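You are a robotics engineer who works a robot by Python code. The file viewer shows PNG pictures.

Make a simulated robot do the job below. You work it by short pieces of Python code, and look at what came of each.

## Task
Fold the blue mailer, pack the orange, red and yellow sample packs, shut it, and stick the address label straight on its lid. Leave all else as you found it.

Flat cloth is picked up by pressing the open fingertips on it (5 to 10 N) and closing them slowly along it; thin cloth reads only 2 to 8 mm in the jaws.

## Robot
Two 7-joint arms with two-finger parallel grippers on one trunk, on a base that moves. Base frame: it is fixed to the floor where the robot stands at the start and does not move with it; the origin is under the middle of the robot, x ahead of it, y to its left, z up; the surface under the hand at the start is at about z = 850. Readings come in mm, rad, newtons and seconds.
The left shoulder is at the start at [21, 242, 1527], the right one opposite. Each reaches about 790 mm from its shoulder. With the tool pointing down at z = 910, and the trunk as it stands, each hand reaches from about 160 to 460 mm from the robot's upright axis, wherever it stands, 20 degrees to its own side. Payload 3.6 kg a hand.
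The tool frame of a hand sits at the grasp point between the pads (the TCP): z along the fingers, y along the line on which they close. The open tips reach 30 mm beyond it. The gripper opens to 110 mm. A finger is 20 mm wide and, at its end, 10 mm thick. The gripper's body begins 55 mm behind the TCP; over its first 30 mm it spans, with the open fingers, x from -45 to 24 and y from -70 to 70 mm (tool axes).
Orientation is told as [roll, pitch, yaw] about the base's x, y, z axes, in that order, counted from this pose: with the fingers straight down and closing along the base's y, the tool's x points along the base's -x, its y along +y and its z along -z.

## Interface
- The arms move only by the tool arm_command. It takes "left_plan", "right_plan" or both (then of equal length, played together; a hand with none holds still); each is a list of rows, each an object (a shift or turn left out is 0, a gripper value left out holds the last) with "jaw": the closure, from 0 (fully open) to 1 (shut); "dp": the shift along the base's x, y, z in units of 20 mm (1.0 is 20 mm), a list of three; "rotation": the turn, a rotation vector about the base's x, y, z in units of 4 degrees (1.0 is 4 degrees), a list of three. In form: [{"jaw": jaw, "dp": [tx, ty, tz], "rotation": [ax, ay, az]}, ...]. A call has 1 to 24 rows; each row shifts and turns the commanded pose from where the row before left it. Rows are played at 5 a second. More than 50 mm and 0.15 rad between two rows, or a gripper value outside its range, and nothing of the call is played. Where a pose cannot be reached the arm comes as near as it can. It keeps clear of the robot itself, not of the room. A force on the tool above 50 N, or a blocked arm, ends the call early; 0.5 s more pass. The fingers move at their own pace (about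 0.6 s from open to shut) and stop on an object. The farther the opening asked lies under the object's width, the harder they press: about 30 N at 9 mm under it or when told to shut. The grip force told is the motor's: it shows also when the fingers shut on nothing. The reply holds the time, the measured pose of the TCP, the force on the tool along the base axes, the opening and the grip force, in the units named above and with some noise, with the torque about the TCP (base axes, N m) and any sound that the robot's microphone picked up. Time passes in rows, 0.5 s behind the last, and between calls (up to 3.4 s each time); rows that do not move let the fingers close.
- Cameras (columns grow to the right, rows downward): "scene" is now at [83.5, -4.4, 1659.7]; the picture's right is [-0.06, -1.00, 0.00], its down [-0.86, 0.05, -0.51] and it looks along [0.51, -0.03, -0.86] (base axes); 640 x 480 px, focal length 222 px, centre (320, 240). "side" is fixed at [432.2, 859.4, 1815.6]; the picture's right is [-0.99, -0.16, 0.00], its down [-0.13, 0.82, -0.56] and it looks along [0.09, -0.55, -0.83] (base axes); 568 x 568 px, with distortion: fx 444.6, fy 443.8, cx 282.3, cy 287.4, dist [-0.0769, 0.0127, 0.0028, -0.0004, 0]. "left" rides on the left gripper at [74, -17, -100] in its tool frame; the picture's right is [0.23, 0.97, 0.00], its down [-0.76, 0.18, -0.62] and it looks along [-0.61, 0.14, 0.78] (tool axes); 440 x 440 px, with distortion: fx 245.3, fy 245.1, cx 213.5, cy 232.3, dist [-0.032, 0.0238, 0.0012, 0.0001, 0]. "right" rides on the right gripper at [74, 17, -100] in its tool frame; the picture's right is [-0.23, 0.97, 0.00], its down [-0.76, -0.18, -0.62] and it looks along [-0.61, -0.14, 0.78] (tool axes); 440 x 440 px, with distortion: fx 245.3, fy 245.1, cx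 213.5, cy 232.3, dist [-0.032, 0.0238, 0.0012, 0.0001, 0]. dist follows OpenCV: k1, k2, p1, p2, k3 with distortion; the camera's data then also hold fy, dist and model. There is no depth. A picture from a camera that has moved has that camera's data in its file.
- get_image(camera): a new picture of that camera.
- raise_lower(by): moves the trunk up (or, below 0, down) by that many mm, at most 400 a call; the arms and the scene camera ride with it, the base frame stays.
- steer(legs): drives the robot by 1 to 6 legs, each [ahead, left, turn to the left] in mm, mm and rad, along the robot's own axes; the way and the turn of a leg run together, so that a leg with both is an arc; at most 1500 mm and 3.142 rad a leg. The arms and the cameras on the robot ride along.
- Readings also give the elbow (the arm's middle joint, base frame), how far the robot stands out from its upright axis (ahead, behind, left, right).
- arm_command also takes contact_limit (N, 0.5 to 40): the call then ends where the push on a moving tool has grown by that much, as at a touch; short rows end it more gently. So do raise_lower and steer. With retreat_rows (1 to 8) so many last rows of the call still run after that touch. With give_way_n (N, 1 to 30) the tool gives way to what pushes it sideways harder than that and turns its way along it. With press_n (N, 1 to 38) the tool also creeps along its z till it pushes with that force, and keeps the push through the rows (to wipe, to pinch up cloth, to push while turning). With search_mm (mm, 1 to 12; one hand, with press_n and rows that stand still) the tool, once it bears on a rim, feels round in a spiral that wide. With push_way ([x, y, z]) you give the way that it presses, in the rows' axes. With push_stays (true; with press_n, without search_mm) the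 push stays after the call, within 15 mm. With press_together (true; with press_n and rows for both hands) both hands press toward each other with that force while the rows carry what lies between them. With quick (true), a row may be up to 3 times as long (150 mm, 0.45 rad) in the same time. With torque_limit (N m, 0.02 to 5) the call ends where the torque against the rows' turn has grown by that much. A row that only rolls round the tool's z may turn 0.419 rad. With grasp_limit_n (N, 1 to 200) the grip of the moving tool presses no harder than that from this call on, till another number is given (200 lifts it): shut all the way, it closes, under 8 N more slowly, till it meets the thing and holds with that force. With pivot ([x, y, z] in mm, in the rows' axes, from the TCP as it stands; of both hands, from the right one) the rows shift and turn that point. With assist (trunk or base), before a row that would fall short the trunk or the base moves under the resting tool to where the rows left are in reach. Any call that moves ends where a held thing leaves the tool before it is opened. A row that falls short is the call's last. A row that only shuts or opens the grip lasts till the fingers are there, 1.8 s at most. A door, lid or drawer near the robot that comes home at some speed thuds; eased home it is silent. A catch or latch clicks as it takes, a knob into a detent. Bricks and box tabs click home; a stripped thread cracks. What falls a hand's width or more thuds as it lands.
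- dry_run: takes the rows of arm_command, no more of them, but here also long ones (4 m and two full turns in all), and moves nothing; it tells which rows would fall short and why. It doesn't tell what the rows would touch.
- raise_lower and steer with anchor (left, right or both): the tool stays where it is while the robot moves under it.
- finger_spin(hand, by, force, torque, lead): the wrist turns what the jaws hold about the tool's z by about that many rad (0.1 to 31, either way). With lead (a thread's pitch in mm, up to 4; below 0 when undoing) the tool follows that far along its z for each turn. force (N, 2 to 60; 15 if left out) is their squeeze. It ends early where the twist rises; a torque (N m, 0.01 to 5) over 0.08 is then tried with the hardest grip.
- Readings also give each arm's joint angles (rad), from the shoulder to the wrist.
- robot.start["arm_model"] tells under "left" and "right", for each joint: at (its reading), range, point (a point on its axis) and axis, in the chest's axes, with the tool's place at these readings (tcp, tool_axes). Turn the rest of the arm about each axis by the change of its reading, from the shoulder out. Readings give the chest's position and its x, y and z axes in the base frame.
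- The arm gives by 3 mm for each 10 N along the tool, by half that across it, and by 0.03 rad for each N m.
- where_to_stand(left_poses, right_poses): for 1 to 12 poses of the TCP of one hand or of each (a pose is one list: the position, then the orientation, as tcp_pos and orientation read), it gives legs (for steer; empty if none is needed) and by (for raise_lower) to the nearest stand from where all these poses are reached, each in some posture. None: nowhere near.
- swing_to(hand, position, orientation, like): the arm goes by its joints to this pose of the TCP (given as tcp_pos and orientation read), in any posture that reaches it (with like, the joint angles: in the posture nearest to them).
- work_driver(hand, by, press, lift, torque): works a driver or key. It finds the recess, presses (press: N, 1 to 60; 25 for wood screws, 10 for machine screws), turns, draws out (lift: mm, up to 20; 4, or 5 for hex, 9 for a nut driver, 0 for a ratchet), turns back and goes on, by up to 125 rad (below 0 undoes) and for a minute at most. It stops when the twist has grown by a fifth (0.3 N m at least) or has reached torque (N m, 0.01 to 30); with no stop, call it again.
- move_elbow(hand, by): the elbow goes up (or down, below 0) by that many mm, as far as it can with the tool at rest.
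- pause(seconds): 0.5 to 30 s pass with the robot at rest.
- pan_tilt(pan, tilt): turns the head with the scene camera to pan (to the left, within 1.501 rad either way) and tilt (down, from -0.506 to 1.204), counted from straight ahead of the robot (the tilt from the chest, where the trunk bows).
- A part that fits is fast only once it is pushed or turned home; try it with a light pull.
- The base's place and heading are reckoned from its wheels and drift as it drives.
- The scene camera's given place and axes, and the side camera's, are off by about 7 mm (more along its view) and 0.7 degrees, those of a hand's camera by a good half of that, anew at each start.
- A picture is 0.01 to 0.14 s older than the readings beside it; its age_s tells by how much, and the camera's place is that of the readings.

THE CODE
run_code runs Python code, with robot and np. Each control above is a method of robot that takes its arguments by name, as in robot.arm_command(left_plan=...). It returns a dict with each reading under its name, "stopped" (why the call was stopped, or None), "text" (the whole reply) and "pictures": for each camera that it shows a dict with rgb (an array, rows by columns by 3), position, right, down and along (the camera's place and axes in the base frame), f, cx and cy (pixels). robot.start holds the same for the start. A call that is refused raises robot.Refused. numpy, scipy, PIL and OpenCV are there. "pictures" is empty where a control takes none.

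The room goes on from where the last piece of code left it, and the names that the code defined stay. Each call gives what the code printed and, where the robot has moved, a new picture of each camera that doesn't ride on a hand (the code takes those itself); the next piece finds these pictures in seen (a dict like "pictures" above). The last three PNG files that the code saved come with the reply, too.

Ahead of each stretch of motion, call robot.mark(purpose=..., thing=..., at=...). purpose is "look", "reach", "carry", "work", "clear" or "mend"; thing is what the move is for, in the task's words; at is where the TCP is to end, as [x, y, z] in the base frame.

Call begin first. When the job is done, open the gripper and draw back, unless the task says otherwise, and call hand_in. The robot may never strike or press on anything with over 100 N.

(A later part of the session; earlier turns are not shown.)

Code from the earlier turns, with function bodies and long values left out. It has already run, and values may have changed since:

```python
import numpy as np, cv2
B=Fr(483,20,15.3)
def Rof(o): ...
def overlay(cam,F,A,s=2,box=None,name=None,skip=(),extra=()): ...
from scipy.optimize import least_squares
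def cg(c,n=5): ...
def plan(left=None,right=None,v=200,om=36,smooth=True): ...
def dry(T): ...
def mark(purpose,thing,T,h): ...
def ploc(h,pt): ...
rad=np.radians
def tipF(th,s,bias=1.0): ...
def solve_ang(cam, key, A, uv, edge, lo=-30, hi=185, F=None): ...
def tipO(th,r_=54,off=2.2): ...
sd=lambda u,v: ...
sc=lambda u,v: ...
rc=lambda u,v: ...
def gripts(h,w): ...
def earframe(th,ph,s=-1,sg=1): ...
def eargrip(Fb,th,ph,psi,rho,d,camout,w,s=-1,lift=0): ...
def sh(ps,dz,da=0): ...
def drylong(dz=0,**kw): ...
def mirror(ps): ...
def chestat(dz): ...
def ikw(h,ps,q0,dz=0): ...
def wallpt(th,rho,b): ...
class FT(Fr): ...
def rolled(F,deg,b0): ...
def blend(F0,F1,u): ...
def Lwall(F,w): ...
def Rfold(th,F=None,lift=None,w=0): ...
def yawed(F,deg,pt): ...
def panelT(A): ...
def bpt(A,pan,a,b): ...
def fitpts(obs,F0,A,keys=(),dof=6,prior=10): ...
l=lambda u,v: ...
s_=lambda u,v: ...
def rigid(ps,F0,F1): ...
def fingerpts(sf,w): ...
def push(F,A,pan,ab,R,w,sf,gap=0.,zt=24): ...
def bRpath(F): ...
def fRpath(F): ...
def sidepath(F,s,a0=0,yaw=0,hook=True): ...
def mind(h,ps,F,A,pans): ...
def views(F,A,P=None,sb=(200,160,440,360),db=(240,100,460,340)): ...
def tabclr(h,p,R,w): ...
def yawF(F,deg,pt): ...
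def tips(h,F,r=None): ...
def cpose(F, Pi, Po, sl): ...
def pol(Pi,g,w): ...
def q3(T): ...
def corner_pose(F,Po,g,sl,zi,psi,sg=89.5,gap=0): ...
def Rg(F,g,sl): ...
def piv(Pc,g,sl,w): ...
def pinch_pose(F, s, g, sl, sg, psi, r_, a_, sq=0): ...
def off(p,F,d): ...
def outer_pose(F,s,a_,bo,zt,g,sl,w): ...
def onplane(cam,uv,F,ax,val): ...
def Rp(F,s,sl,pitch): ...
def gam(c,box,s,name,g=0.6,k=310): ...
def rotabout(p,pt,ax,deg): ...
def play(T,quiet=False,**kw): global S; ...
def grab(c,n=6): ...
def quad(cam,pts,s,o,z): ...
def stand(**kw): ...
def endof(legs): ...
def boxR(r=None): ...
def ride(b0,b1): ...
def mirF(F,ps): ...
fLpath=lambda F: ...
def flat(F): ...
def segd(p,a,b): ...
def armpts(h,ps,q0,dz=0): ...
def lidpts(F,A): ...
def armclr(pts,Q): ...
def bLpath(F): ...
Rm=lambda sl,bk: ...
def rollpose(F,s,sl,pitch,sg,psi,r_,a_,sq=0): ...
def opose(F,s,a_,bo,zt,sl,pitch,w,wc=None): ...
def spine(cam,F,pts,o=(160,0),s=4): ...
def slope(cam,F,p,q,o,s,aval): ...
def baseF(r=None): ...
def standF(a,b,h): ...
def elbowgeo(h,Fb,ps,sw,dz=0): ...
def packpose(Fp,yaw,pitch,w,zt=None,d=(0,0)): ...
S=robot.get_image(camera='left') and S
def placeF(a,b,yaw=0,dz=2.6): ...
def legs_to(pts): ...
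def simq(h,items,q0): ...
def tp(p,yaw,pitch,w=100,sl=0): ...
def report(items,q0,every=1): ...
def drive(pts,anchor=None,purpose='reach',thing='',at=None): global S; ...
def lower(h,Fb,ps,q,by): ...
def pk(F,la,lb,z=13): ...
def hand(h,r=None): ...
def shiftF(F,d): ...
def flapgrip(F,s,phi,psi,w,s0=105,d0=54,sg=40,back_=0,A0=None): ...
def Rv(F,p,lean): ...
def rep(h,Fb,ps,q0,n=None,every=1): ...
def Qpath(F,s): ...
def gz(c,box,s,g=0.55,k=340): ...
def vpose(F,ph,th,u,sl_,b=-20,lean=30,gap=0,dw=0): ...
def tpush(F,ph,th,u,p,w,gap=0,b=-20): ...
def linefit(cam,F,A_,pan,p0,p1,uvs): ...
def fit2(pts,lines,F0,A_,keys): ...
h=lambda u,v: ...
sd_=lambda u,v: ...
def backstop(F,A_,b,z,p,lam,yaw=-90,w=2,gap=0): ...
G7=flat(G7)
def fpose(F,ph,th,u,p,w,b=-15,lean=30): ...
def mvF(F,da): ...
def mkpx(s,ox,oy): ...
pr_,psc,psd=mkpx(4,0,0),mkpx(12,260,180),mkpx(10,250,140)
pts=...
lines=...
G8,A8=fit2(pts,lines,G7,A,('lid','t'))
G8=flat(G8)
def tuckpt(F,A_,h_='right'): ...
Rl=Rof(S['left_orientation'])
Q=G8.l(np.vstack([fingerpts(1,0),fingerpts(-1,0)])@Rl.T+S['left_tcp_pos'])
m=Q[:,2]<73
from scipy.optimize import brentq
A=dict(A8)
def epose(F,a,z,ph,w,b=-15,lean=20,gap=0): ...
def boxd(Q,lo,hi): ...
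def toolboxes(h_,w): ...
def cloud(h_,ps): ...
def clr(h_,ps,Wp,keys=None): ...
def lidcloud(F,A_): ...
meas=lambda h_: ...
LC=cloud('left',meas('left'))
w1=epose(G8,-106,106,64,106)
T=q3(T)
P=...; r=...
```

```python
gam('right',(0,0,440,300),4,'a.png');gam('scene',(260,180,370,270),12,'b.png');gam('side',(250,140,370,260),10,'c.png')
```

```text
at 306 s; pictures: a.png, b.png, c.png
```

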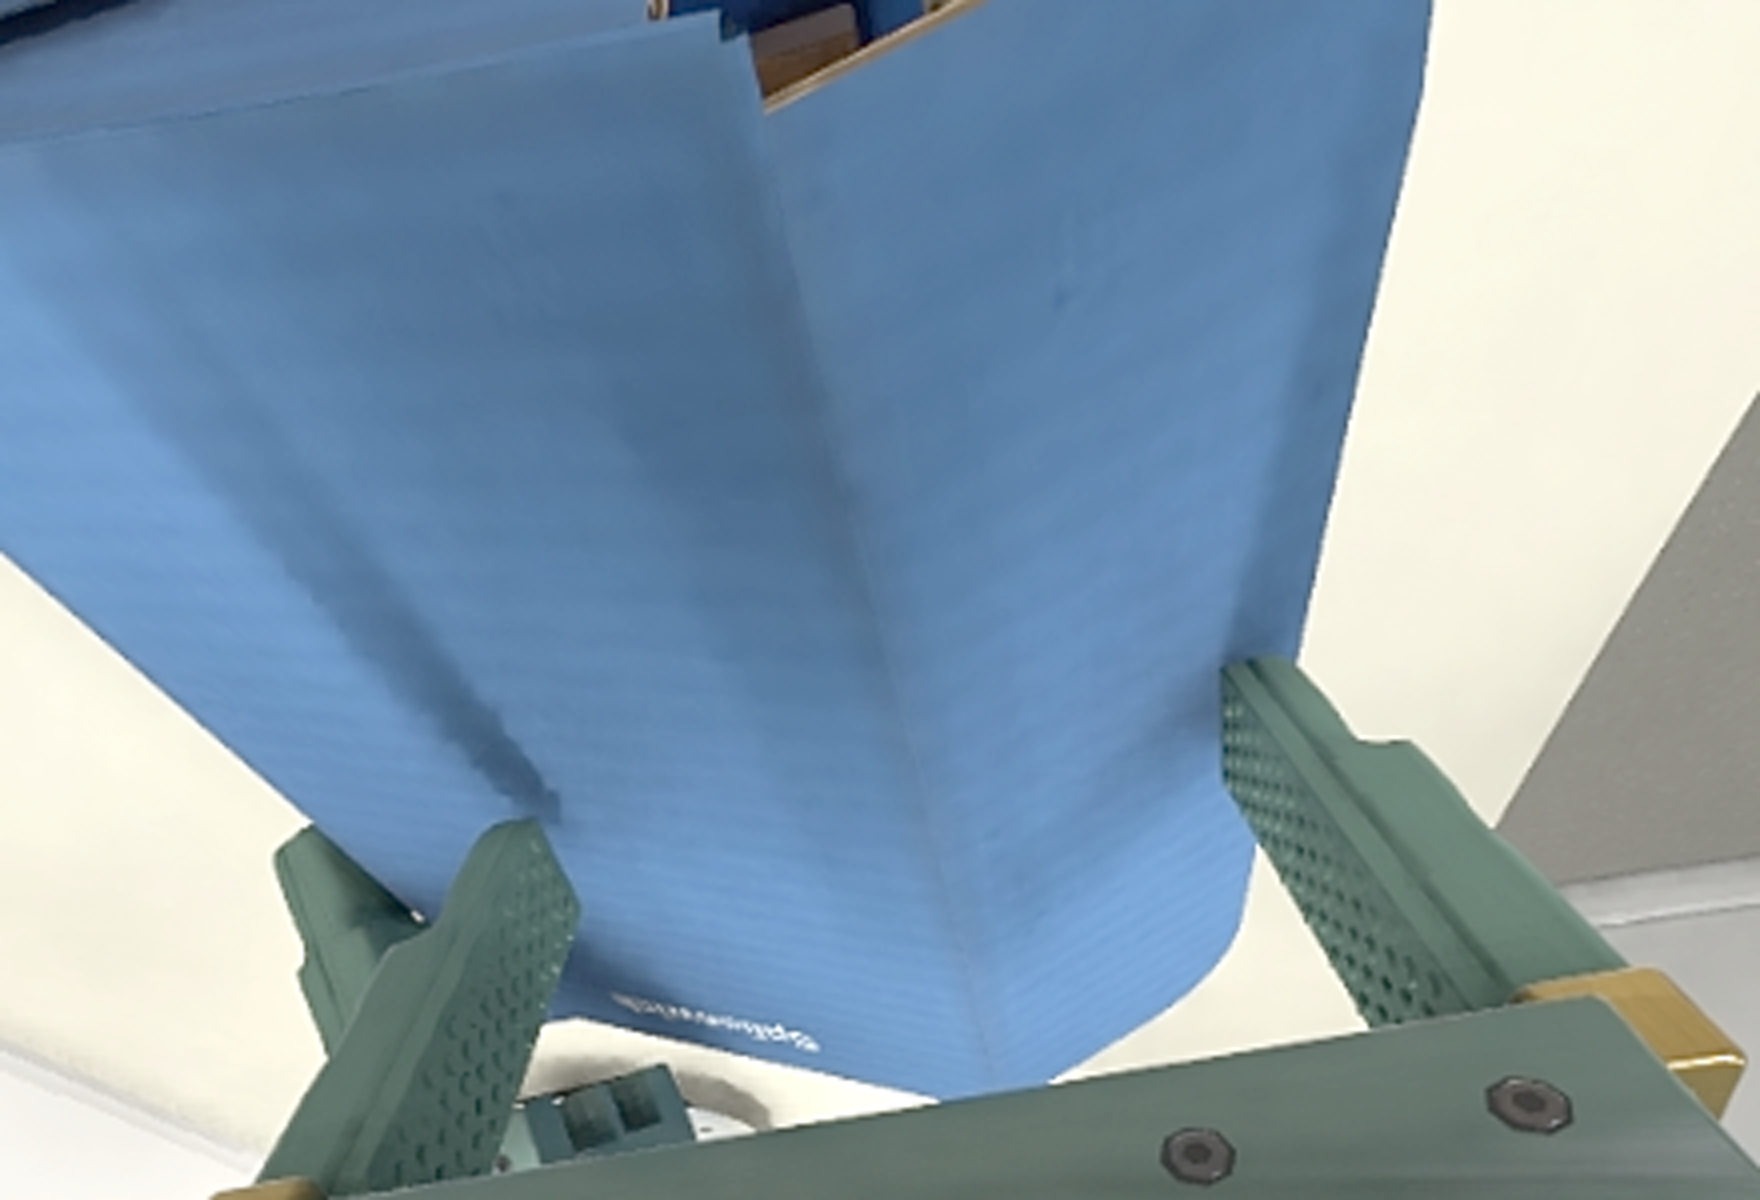

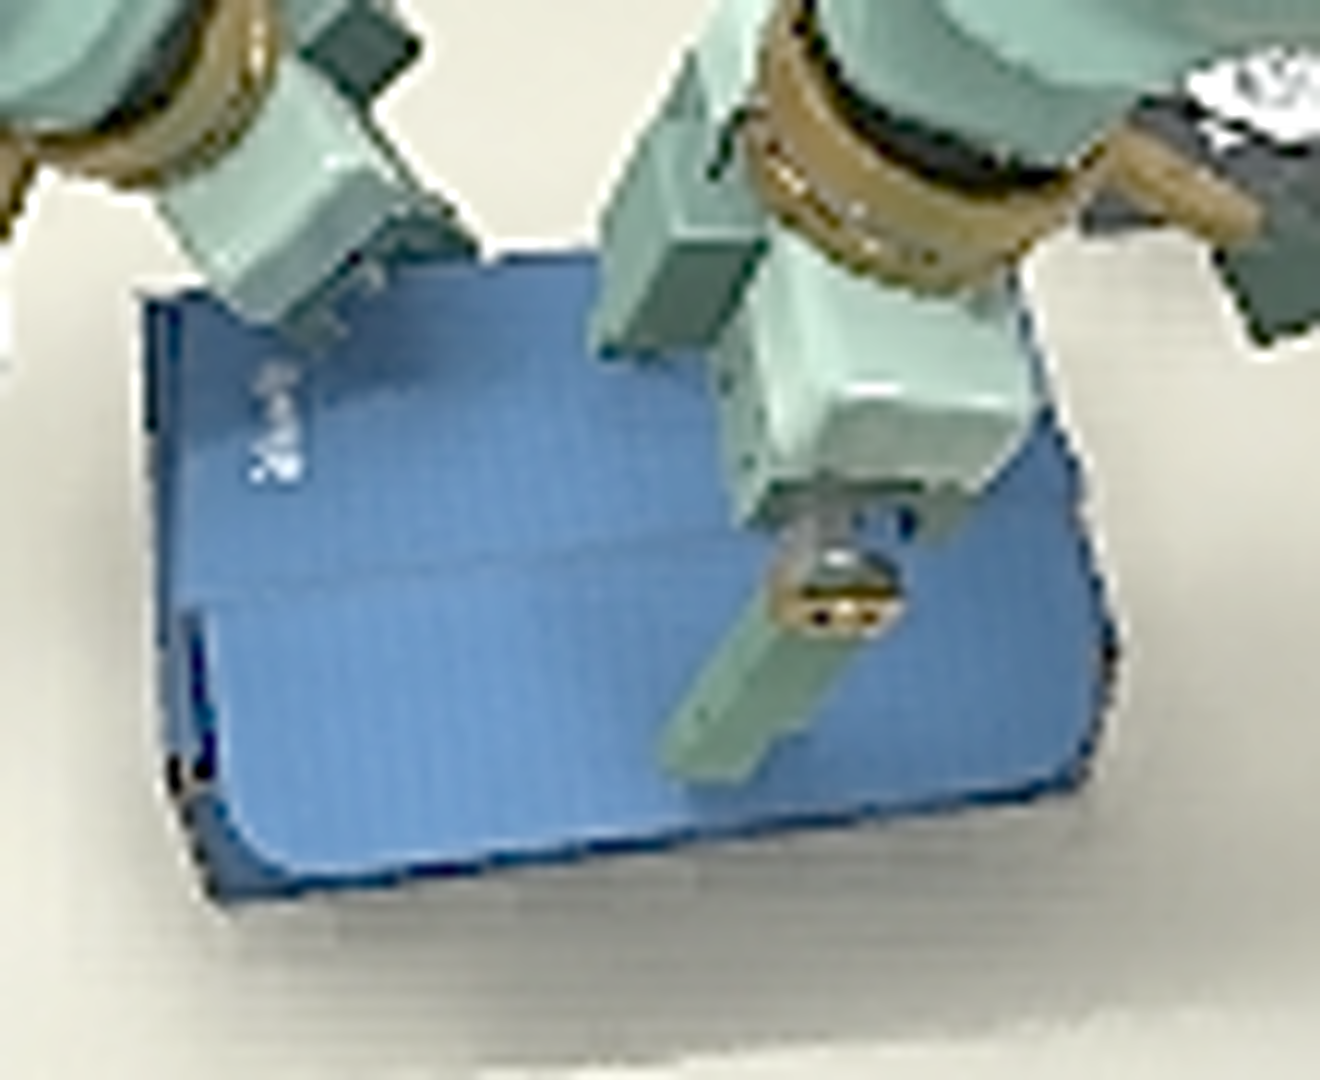

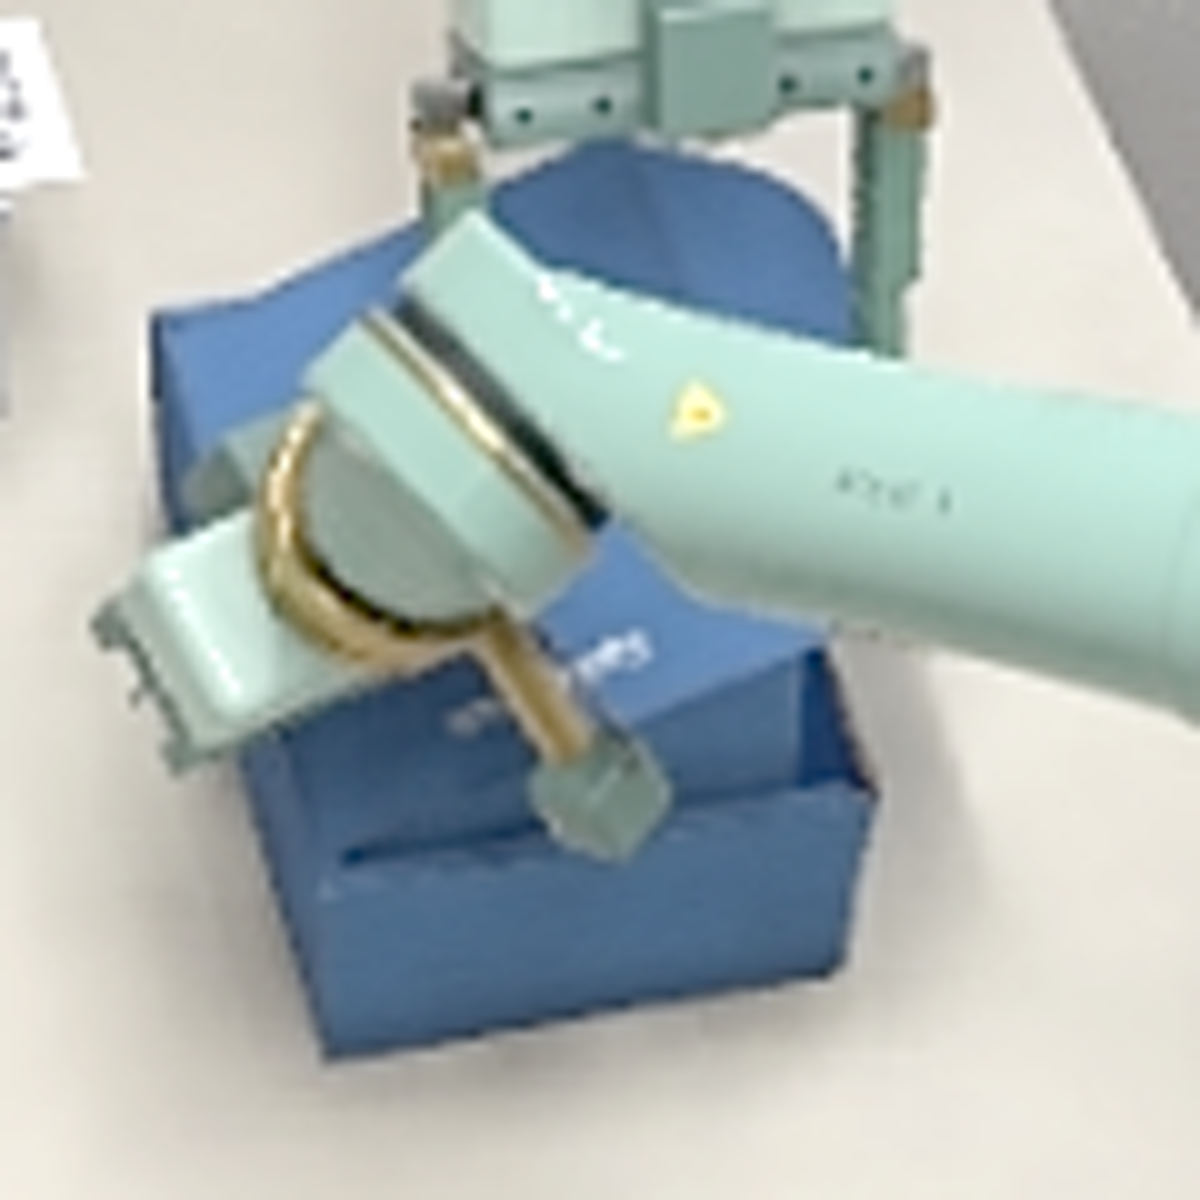

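```python
pts=[(P['right'],('lid',289,-105),pr_(718,12)),
     (P['scene'],('lid',290,105),psc(178,605)),(P['scene'],('oL',74.5,188),psc(148,298)),(P['scene'],('floor',-75.5,116),psc(215,902)),(P['scene'],('floor',-75.5,-116),psc(1080,792)),
     (P['side'],('floor',75.5,116.6),psd(328,1062)),(P['side'],('floor',-75.5,116.6),psd(840,975)),(P['side'],('oR',74.5,-188),psd(152,315)),(P['side'],('lid',290,105),psd(822,645))]
lines=[(P['right'],'t',(354,-85),(354,85),[pr_(1410,150),pr_(1335,500),pr_(1245,900)]),
       (P['right'],'lid',(145,-105),(145,105),[pr_(5,555),pr_(300,812)]),
       (P['right'],'lid',(145,-105),(290,-105),[pr_(5,147),pr_(400,70)]),
       (P['right'],'lid',(145,105),(290,105),[pr_(600,1021),pr_(930,1098)]),
       (P['right'],'lid',(290,-105),(290,105),[pr_(760,100),pr_(890,670),pr_(985,1050)]),
       (P['scene'],'t',(354,-85),(354,85),[psc(330,874),psc(1000,790)])]
G9,A9=fit2(pts,lines,G8,A,('lid','t'))
G9=flat(G9);print(np.round(B.l(G9.o),1),G9.deg-15.3)
tuckpt(G9,A9)
print('edge',bpt(A9,'t',354,0),'crease',bpt(A9,'t',290,0))
overlay(P['right'],G9,A9,s=3,name='c.png');
```

```text
fit [-1.2 -1.  -0.3] {'lid': 69.6, 't': 42.4} [ 0.2  0.3 -0.3 -0.  -0.6 -1.1 -0.2  0.5 -0.   0.1 -1.1 -0.9  0.1 -1.  -0.  -1.6 -0.2 -0.5 -0.2  0.5 -0.3 -0.1  0.2 -2.   0.7  1.  -1.5  1.4 -1.7 -1.6  0.3  0.6]
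[ 30.3 -86.9   0.5] 6.183731649608806
1 t [337.3 -15.1  -0. ] [-105.7  -15.1  105.5]
-1 lid [227.2 -14.8  -7.6] [  0.5 -14.8 108.3]
edge [-120.77246516    0.           98.14127204] crease [-61.42393547   0.         122.09439341]
at 306 s; pictures: c.png
```

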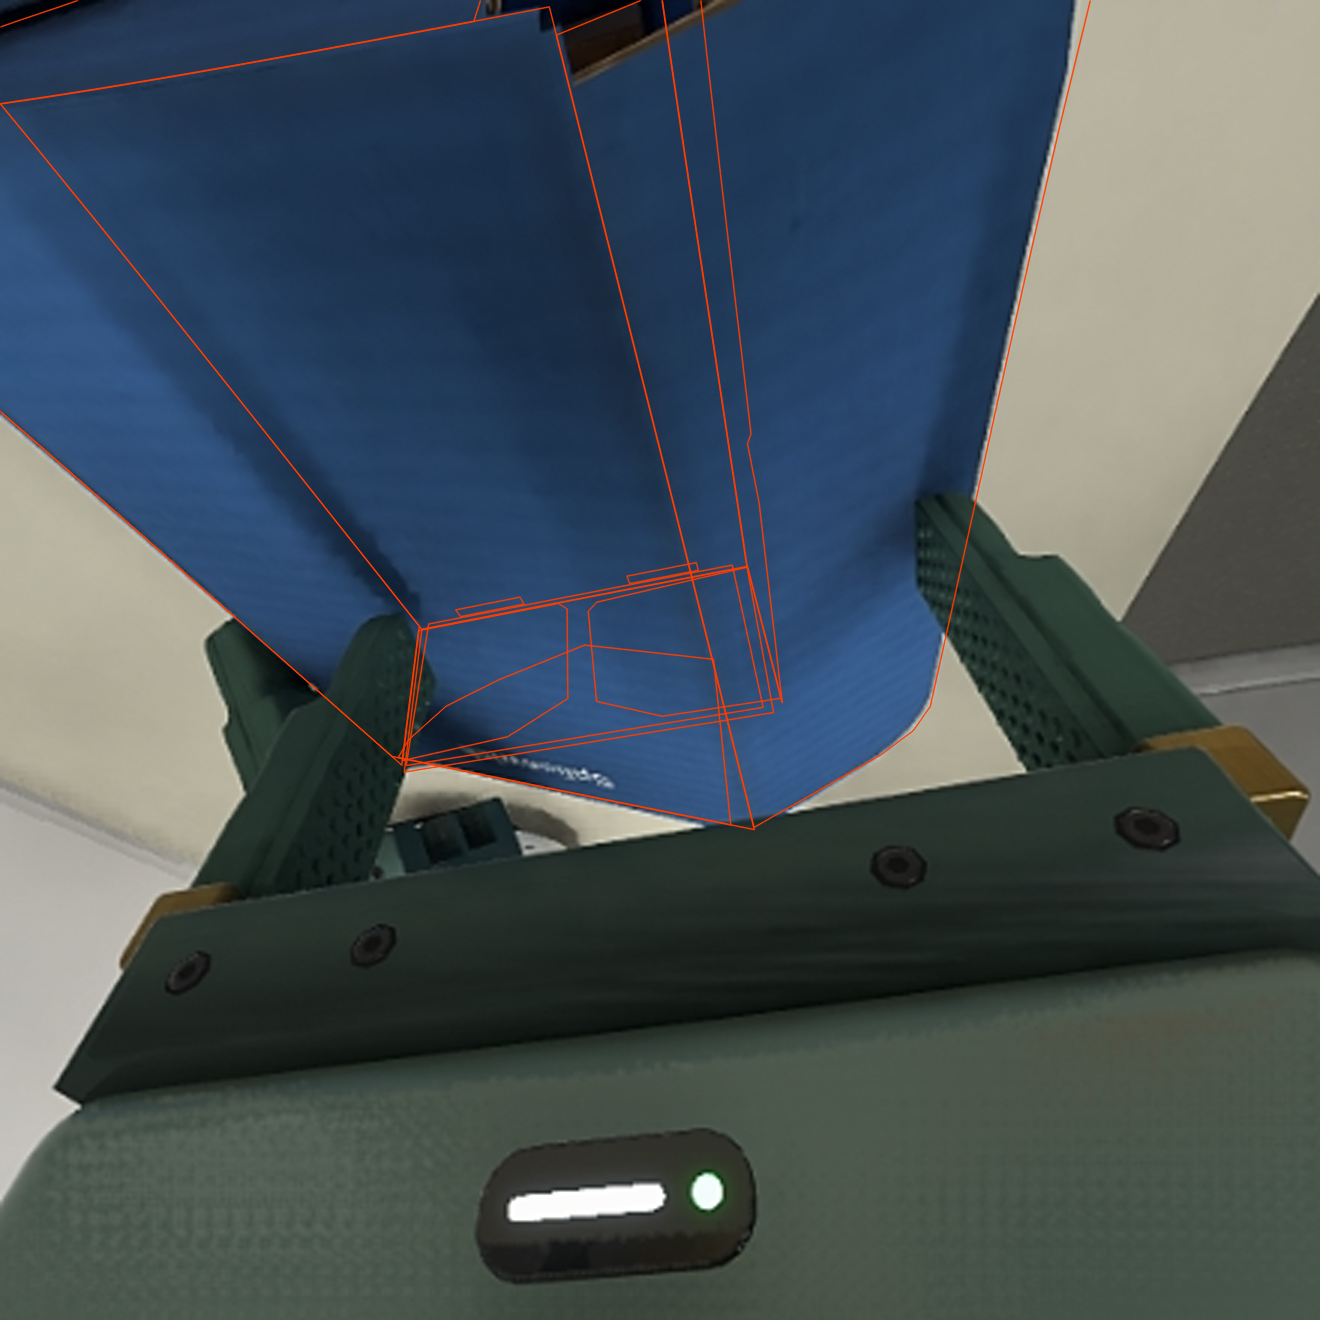

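```python
A=dict(A9)
def ik2(a,z):
    f=lambda x:(bpt({**A,'lid':x[0],'t':x[1]},'t',353.5,0)[[0,2]]-[a,z]);return least_squares(f,[65,70]).x
def padpose(F,a,z,d,w,gap=0.3,bias=0,**k):
    ph,th=ik2(a,z);p=8
    for i in range(6):
        ps=epose(F,a-0.5+bias+d*np.sin(rad(p)),z-d*np.cos(rad(p)),ph,w,gap=gap,**k);p=epose.p
    print('edge',(a,z),'ph %.1f th %.1f p %.1f s %.0f tip (%.1f,%.1f)'%(ph,th,p,epose.s,a-0.5+d*np.sin(rad(p)),z-d*np.cos(rad(p))));return ps
W=[epose(G9,-114,102,68.5,110),epose(G9,-121.8,98,69.3,110),epose(G9,-121.8,92,69.4,110)]
T=plan(right=W,v=20,om=14);T=q3(T)
for p_,R_,w_ in T['right']: print(np.round(G9.l(p_+R_@[9,w_/2,29.5]),1),np.round(G9.l(p_+R_@[9,-w_/2,29.5]),1),round(w_,1))
if dry(T):
    mark('work','tuck flap of the blue mailer',T,'right')
    r=play(T)
    P={c_:cg(c_) for c_ in ('scene','side','left','right')}
    Ax={**A,'lid':69.5,'t':41}
    im=overlay(P['right'],G9,Ax,s=3,name='c.png');gam('right',(0,0,440,300),4,'a.png')
```

```text
[-106.2  -14.6  104.8] [ -0.3 -14.2 107.7] 106.0
[-111.5  -14.9  102.7] [ -1.5 -14.7 105. ] 110.0
[-114.8  -15.   101.5] [ -4.8 -15.  103.9] 110.0
[-118.3  -15.1  100. ] [ -8.4 -15.1 104.7] 110.0
[-121.3  -15.    98.5] [-11.5 -15.  105.4] 110.0
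[-122.   -15.    94.8] [-12.6 -15.  105.9] 110.0
[-121.8  -15.    92. ] [-12.6 -15.  105.6] 110.0
7 rows: every row is in reach
t 307.6 stopped None
left B [107.8 -30.3  82.6] rpy [  4.2 -30.  -62.4] F [0.8 0.3 4.7] M [-0.04  0.06 -0.03] open 0.0 8.2 elb [-193.  189.  315.] q [ 0.96  0.18 -1.09  0.88  1.37 -1.05 -0.28]
right B [ -40.2 -111.3  131. ] rpy [ -7.7 -19.7  98.8] F [1.1 0.4 1.3] M [-0.04 -0.09  0.01] open 109.9 0.1 elb [-168. -433.  377.] q [ 1.22  0.44 -1.64  1.62  1.55 -1.16 -0.16]
  > right joints allow a turn about the tool's z of: [3.142, -2.793]
  > stops so far: 2, the hardest at 51 N
  right meas-cmd [-1.6 -0.2  1.1] [-0.1 -0.2 -0. ]
at 308 s; pictures: scene, side, c.png, a.png
```

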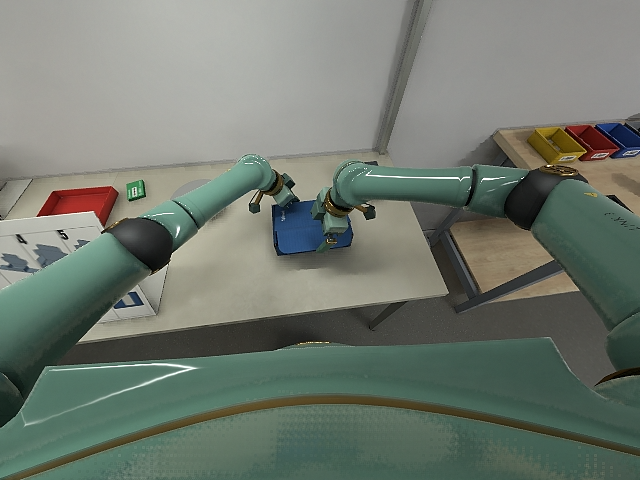

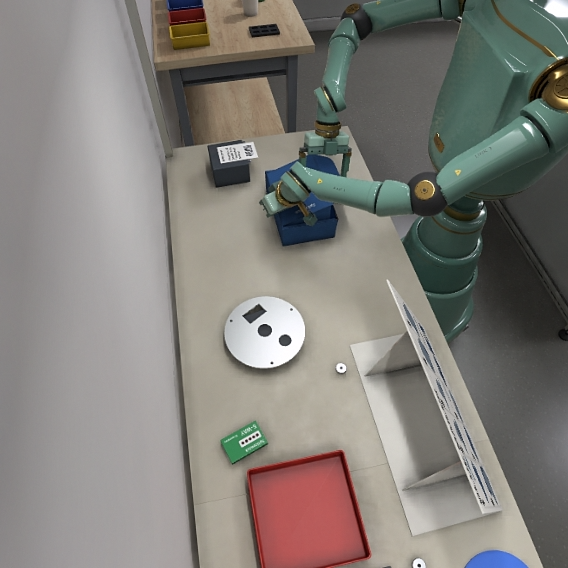

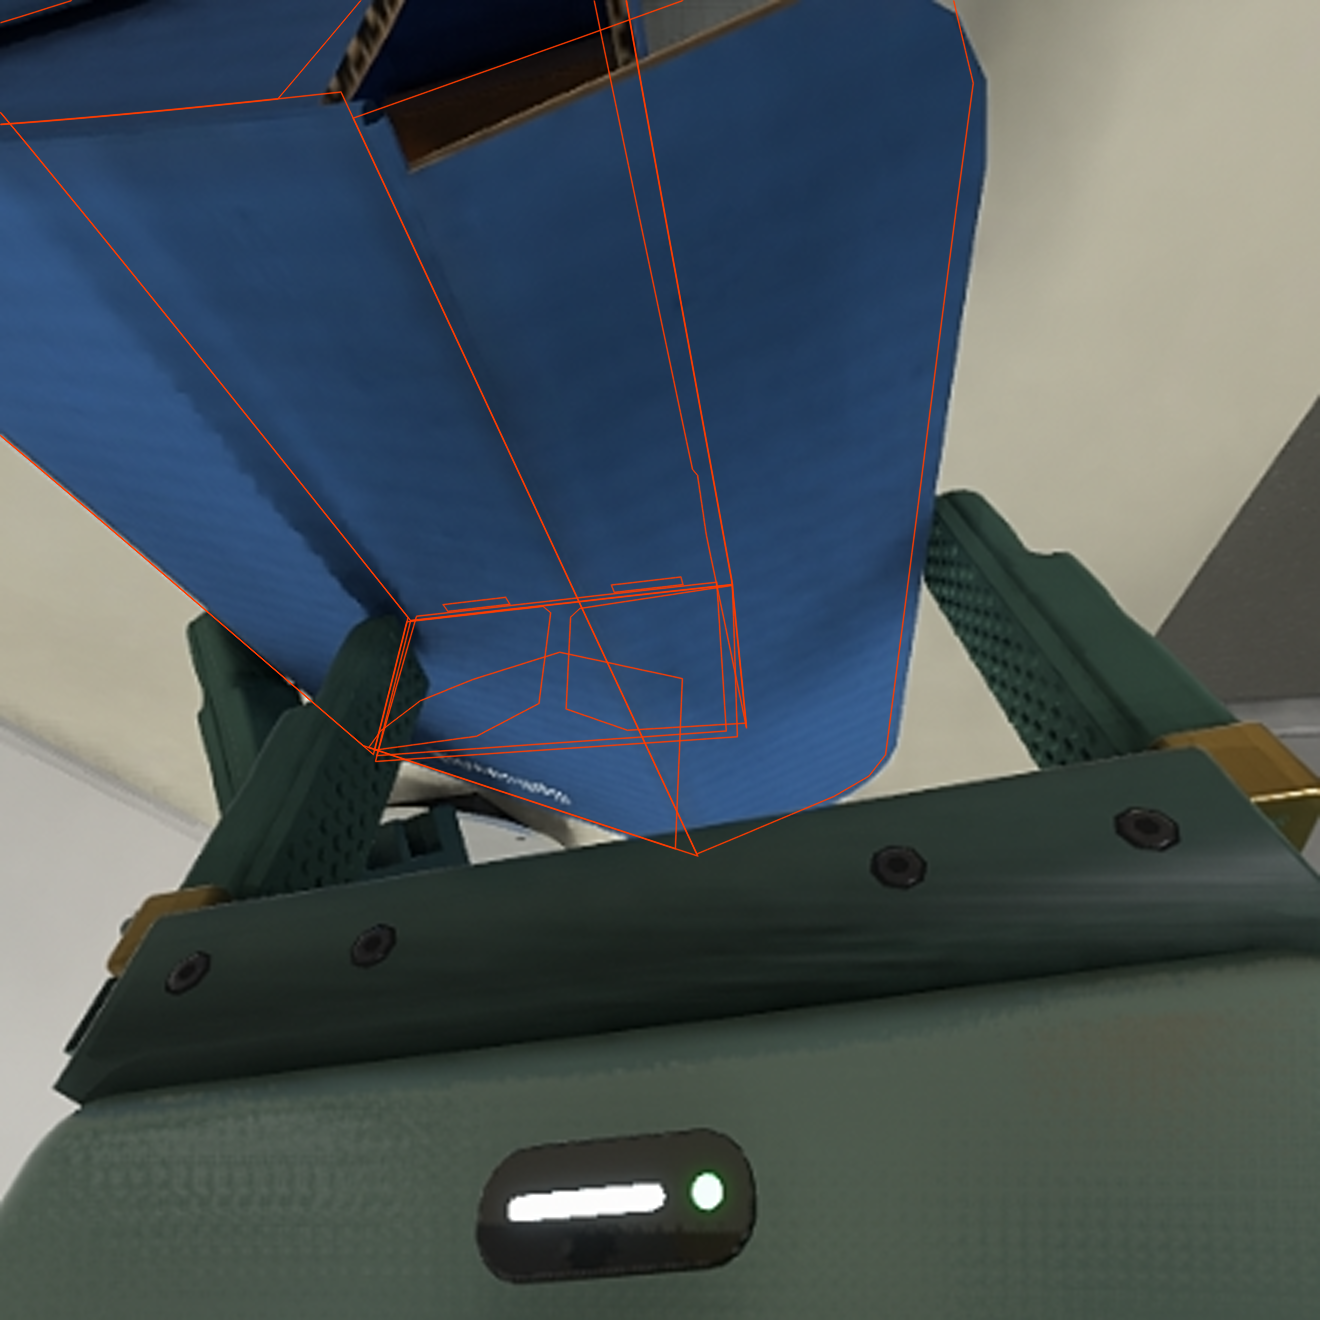

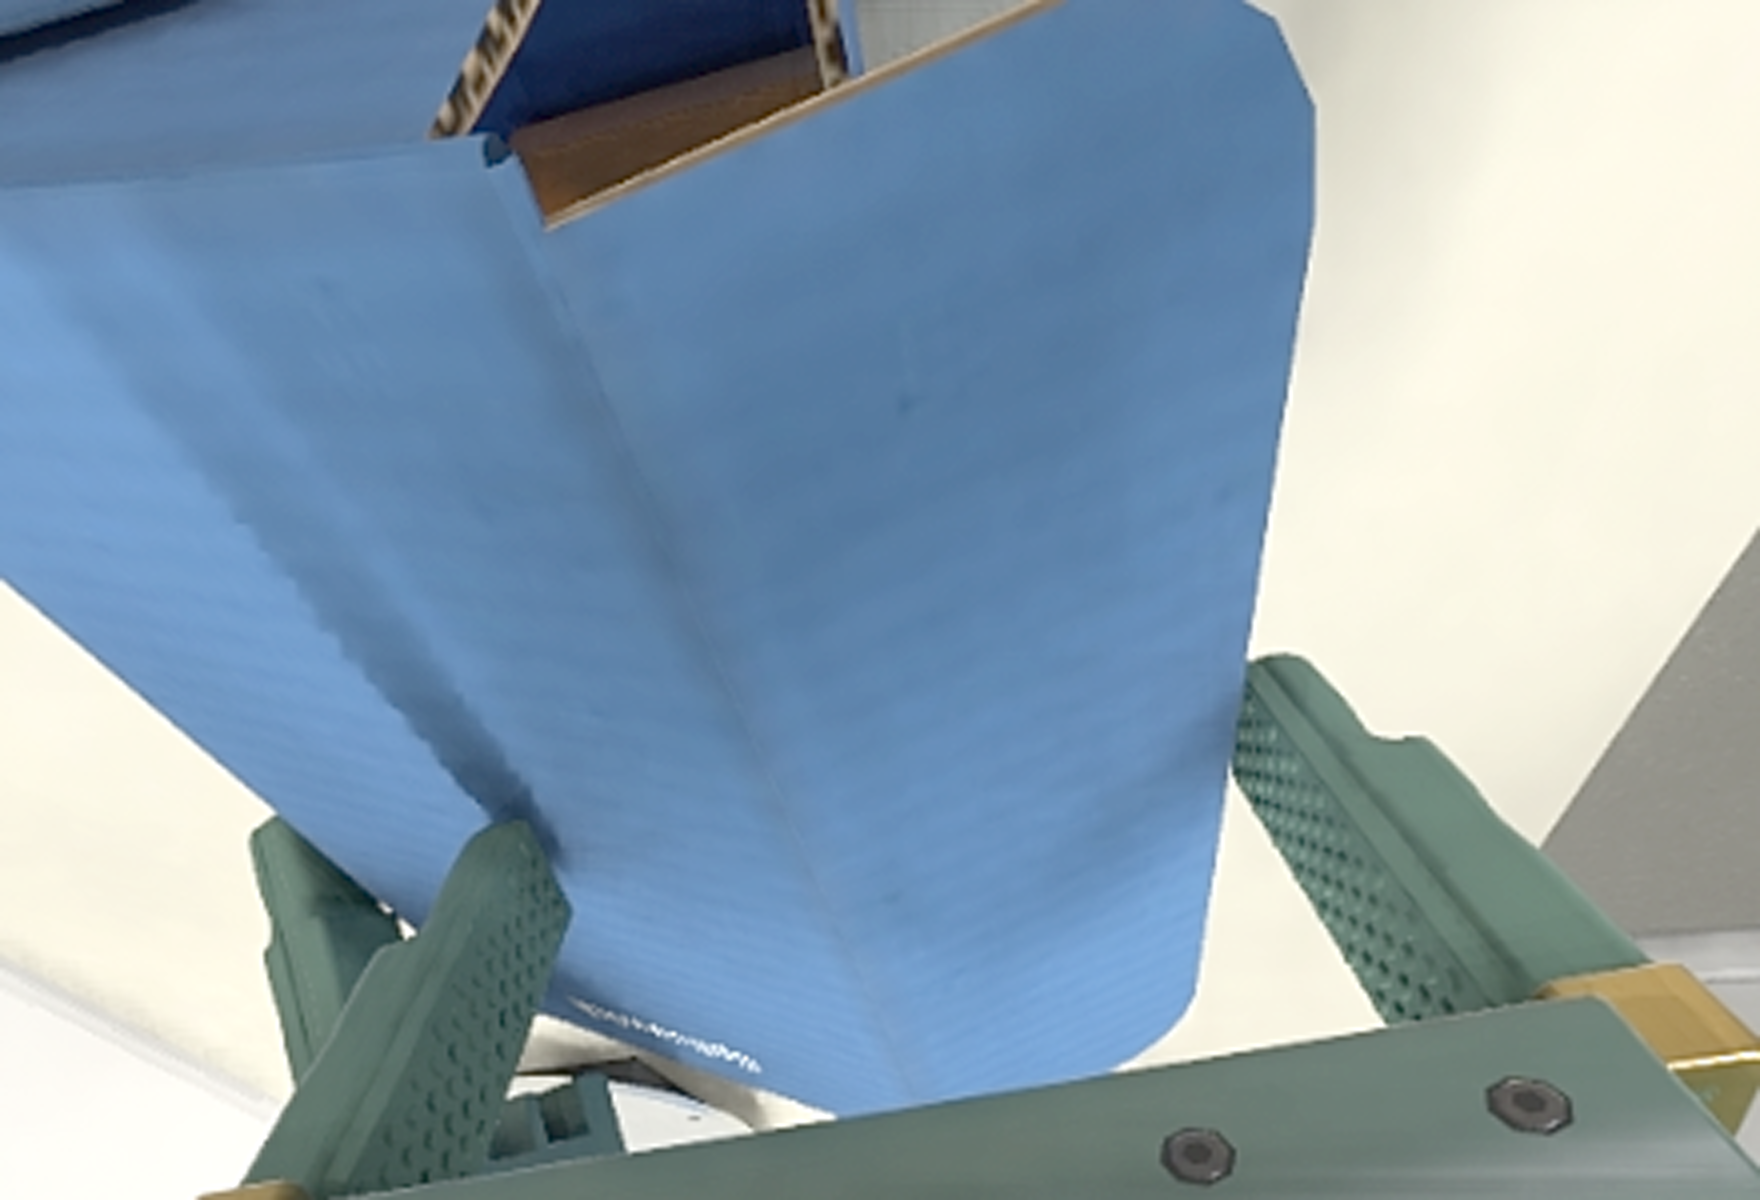

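```python
pts=[(P['right'],('lid',289,-105),pr_(488,133)),
     (P['scene'],('lid',290,105),psc(178,605)),(P['scene'],('oL',74.5,188),psc(148,298)),(P['scene'],('floor',-75.5,116),psc(215,902)),(P['scene'],('floor',-75.5,-116),psc(1080,792)),
     (P['side'],('floor',75.5,116.6),psd(328,1062)),(P['side'],('floor',-75.5,116.6),psd(840,975)),(P['side'],('oR',74.5,-188),psd(152,315))]
lines=[(P['right'],'t',(353.5,-85),(353.5,85),[pr_(1305,290),pr_(1262,580),pr_(1200,960)]),
       (P['right'],'lid',(145,-105),(145,105),[pr_(5,582),pr_(270,808)]),
       (P['right'],'lid',(145,-105),(290,-105),[pr_(5,188),pr_(400,143)]),
       (P['right'],'lid',(145,105),(290,105),[pr_(560,1020),pr_(830,1115)]),
       (P['right'],'lid',(290,-105),(290,105),[pr_(548,240),pr_(740,700),pr_(900,1075)])]
G10,A10=fit2(pts,lines,G9,A,('lid','t'))
G10=flat(G10);print(np.round(B.l(G10.o),1),G10.deg-15.3)
tuckpt(G10,A10)
print('edge',bpt(A10,'t',353.5,0),'crease',bpt(A10,'t',290,0))
ps=meas('right');E=G10.w(np.array([bpt(A10,'t',353.5,b_) for b_ in (-30,-20,-10,0)]));print(np.round((E-ps[0])@ps[1],1))
print(np.round(G10.l(ps[0]+ps[1]@[9,55,29.5]),1))
views(G10,A10,P)
```

```text
fit [-0.8  1.3 -0.3] {'lid': 70.3, 't': 35.4} [-0.2  0.6 -0.8  0.6 -0.9 -1.  -0.7  0.6 -0.4  0.6 -1.  -0.6  0.3 -0.6  0.5 -1.5 -0.5  0.5  0.3 -0.1  0.2 -2.4  0.3 -0.1 -2.5  0.9 -1.  -1.7]
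[ 29.3 -85.7   0.5] 5.890536625620559
1 t [353.9 -11.8  -0.6] [-124.   -11.8  104.9]
-1 lid [239.3 -17.3  -1.7] [-13.3 -17.3 106.1]
edge [-123.11528797    0.          103.35088569] crease [-61.98835725   0.         120.54822096]
[[ 17.7  54.4  15.3]
 [  8.3  54.3  18.7]
 [ -1.1  54.3  22.1]
 [-10.5  54.2  25.5]]
[-122.5  -17.    93. ]
at 308 s; pictures: a.png, b.png, c.png
```

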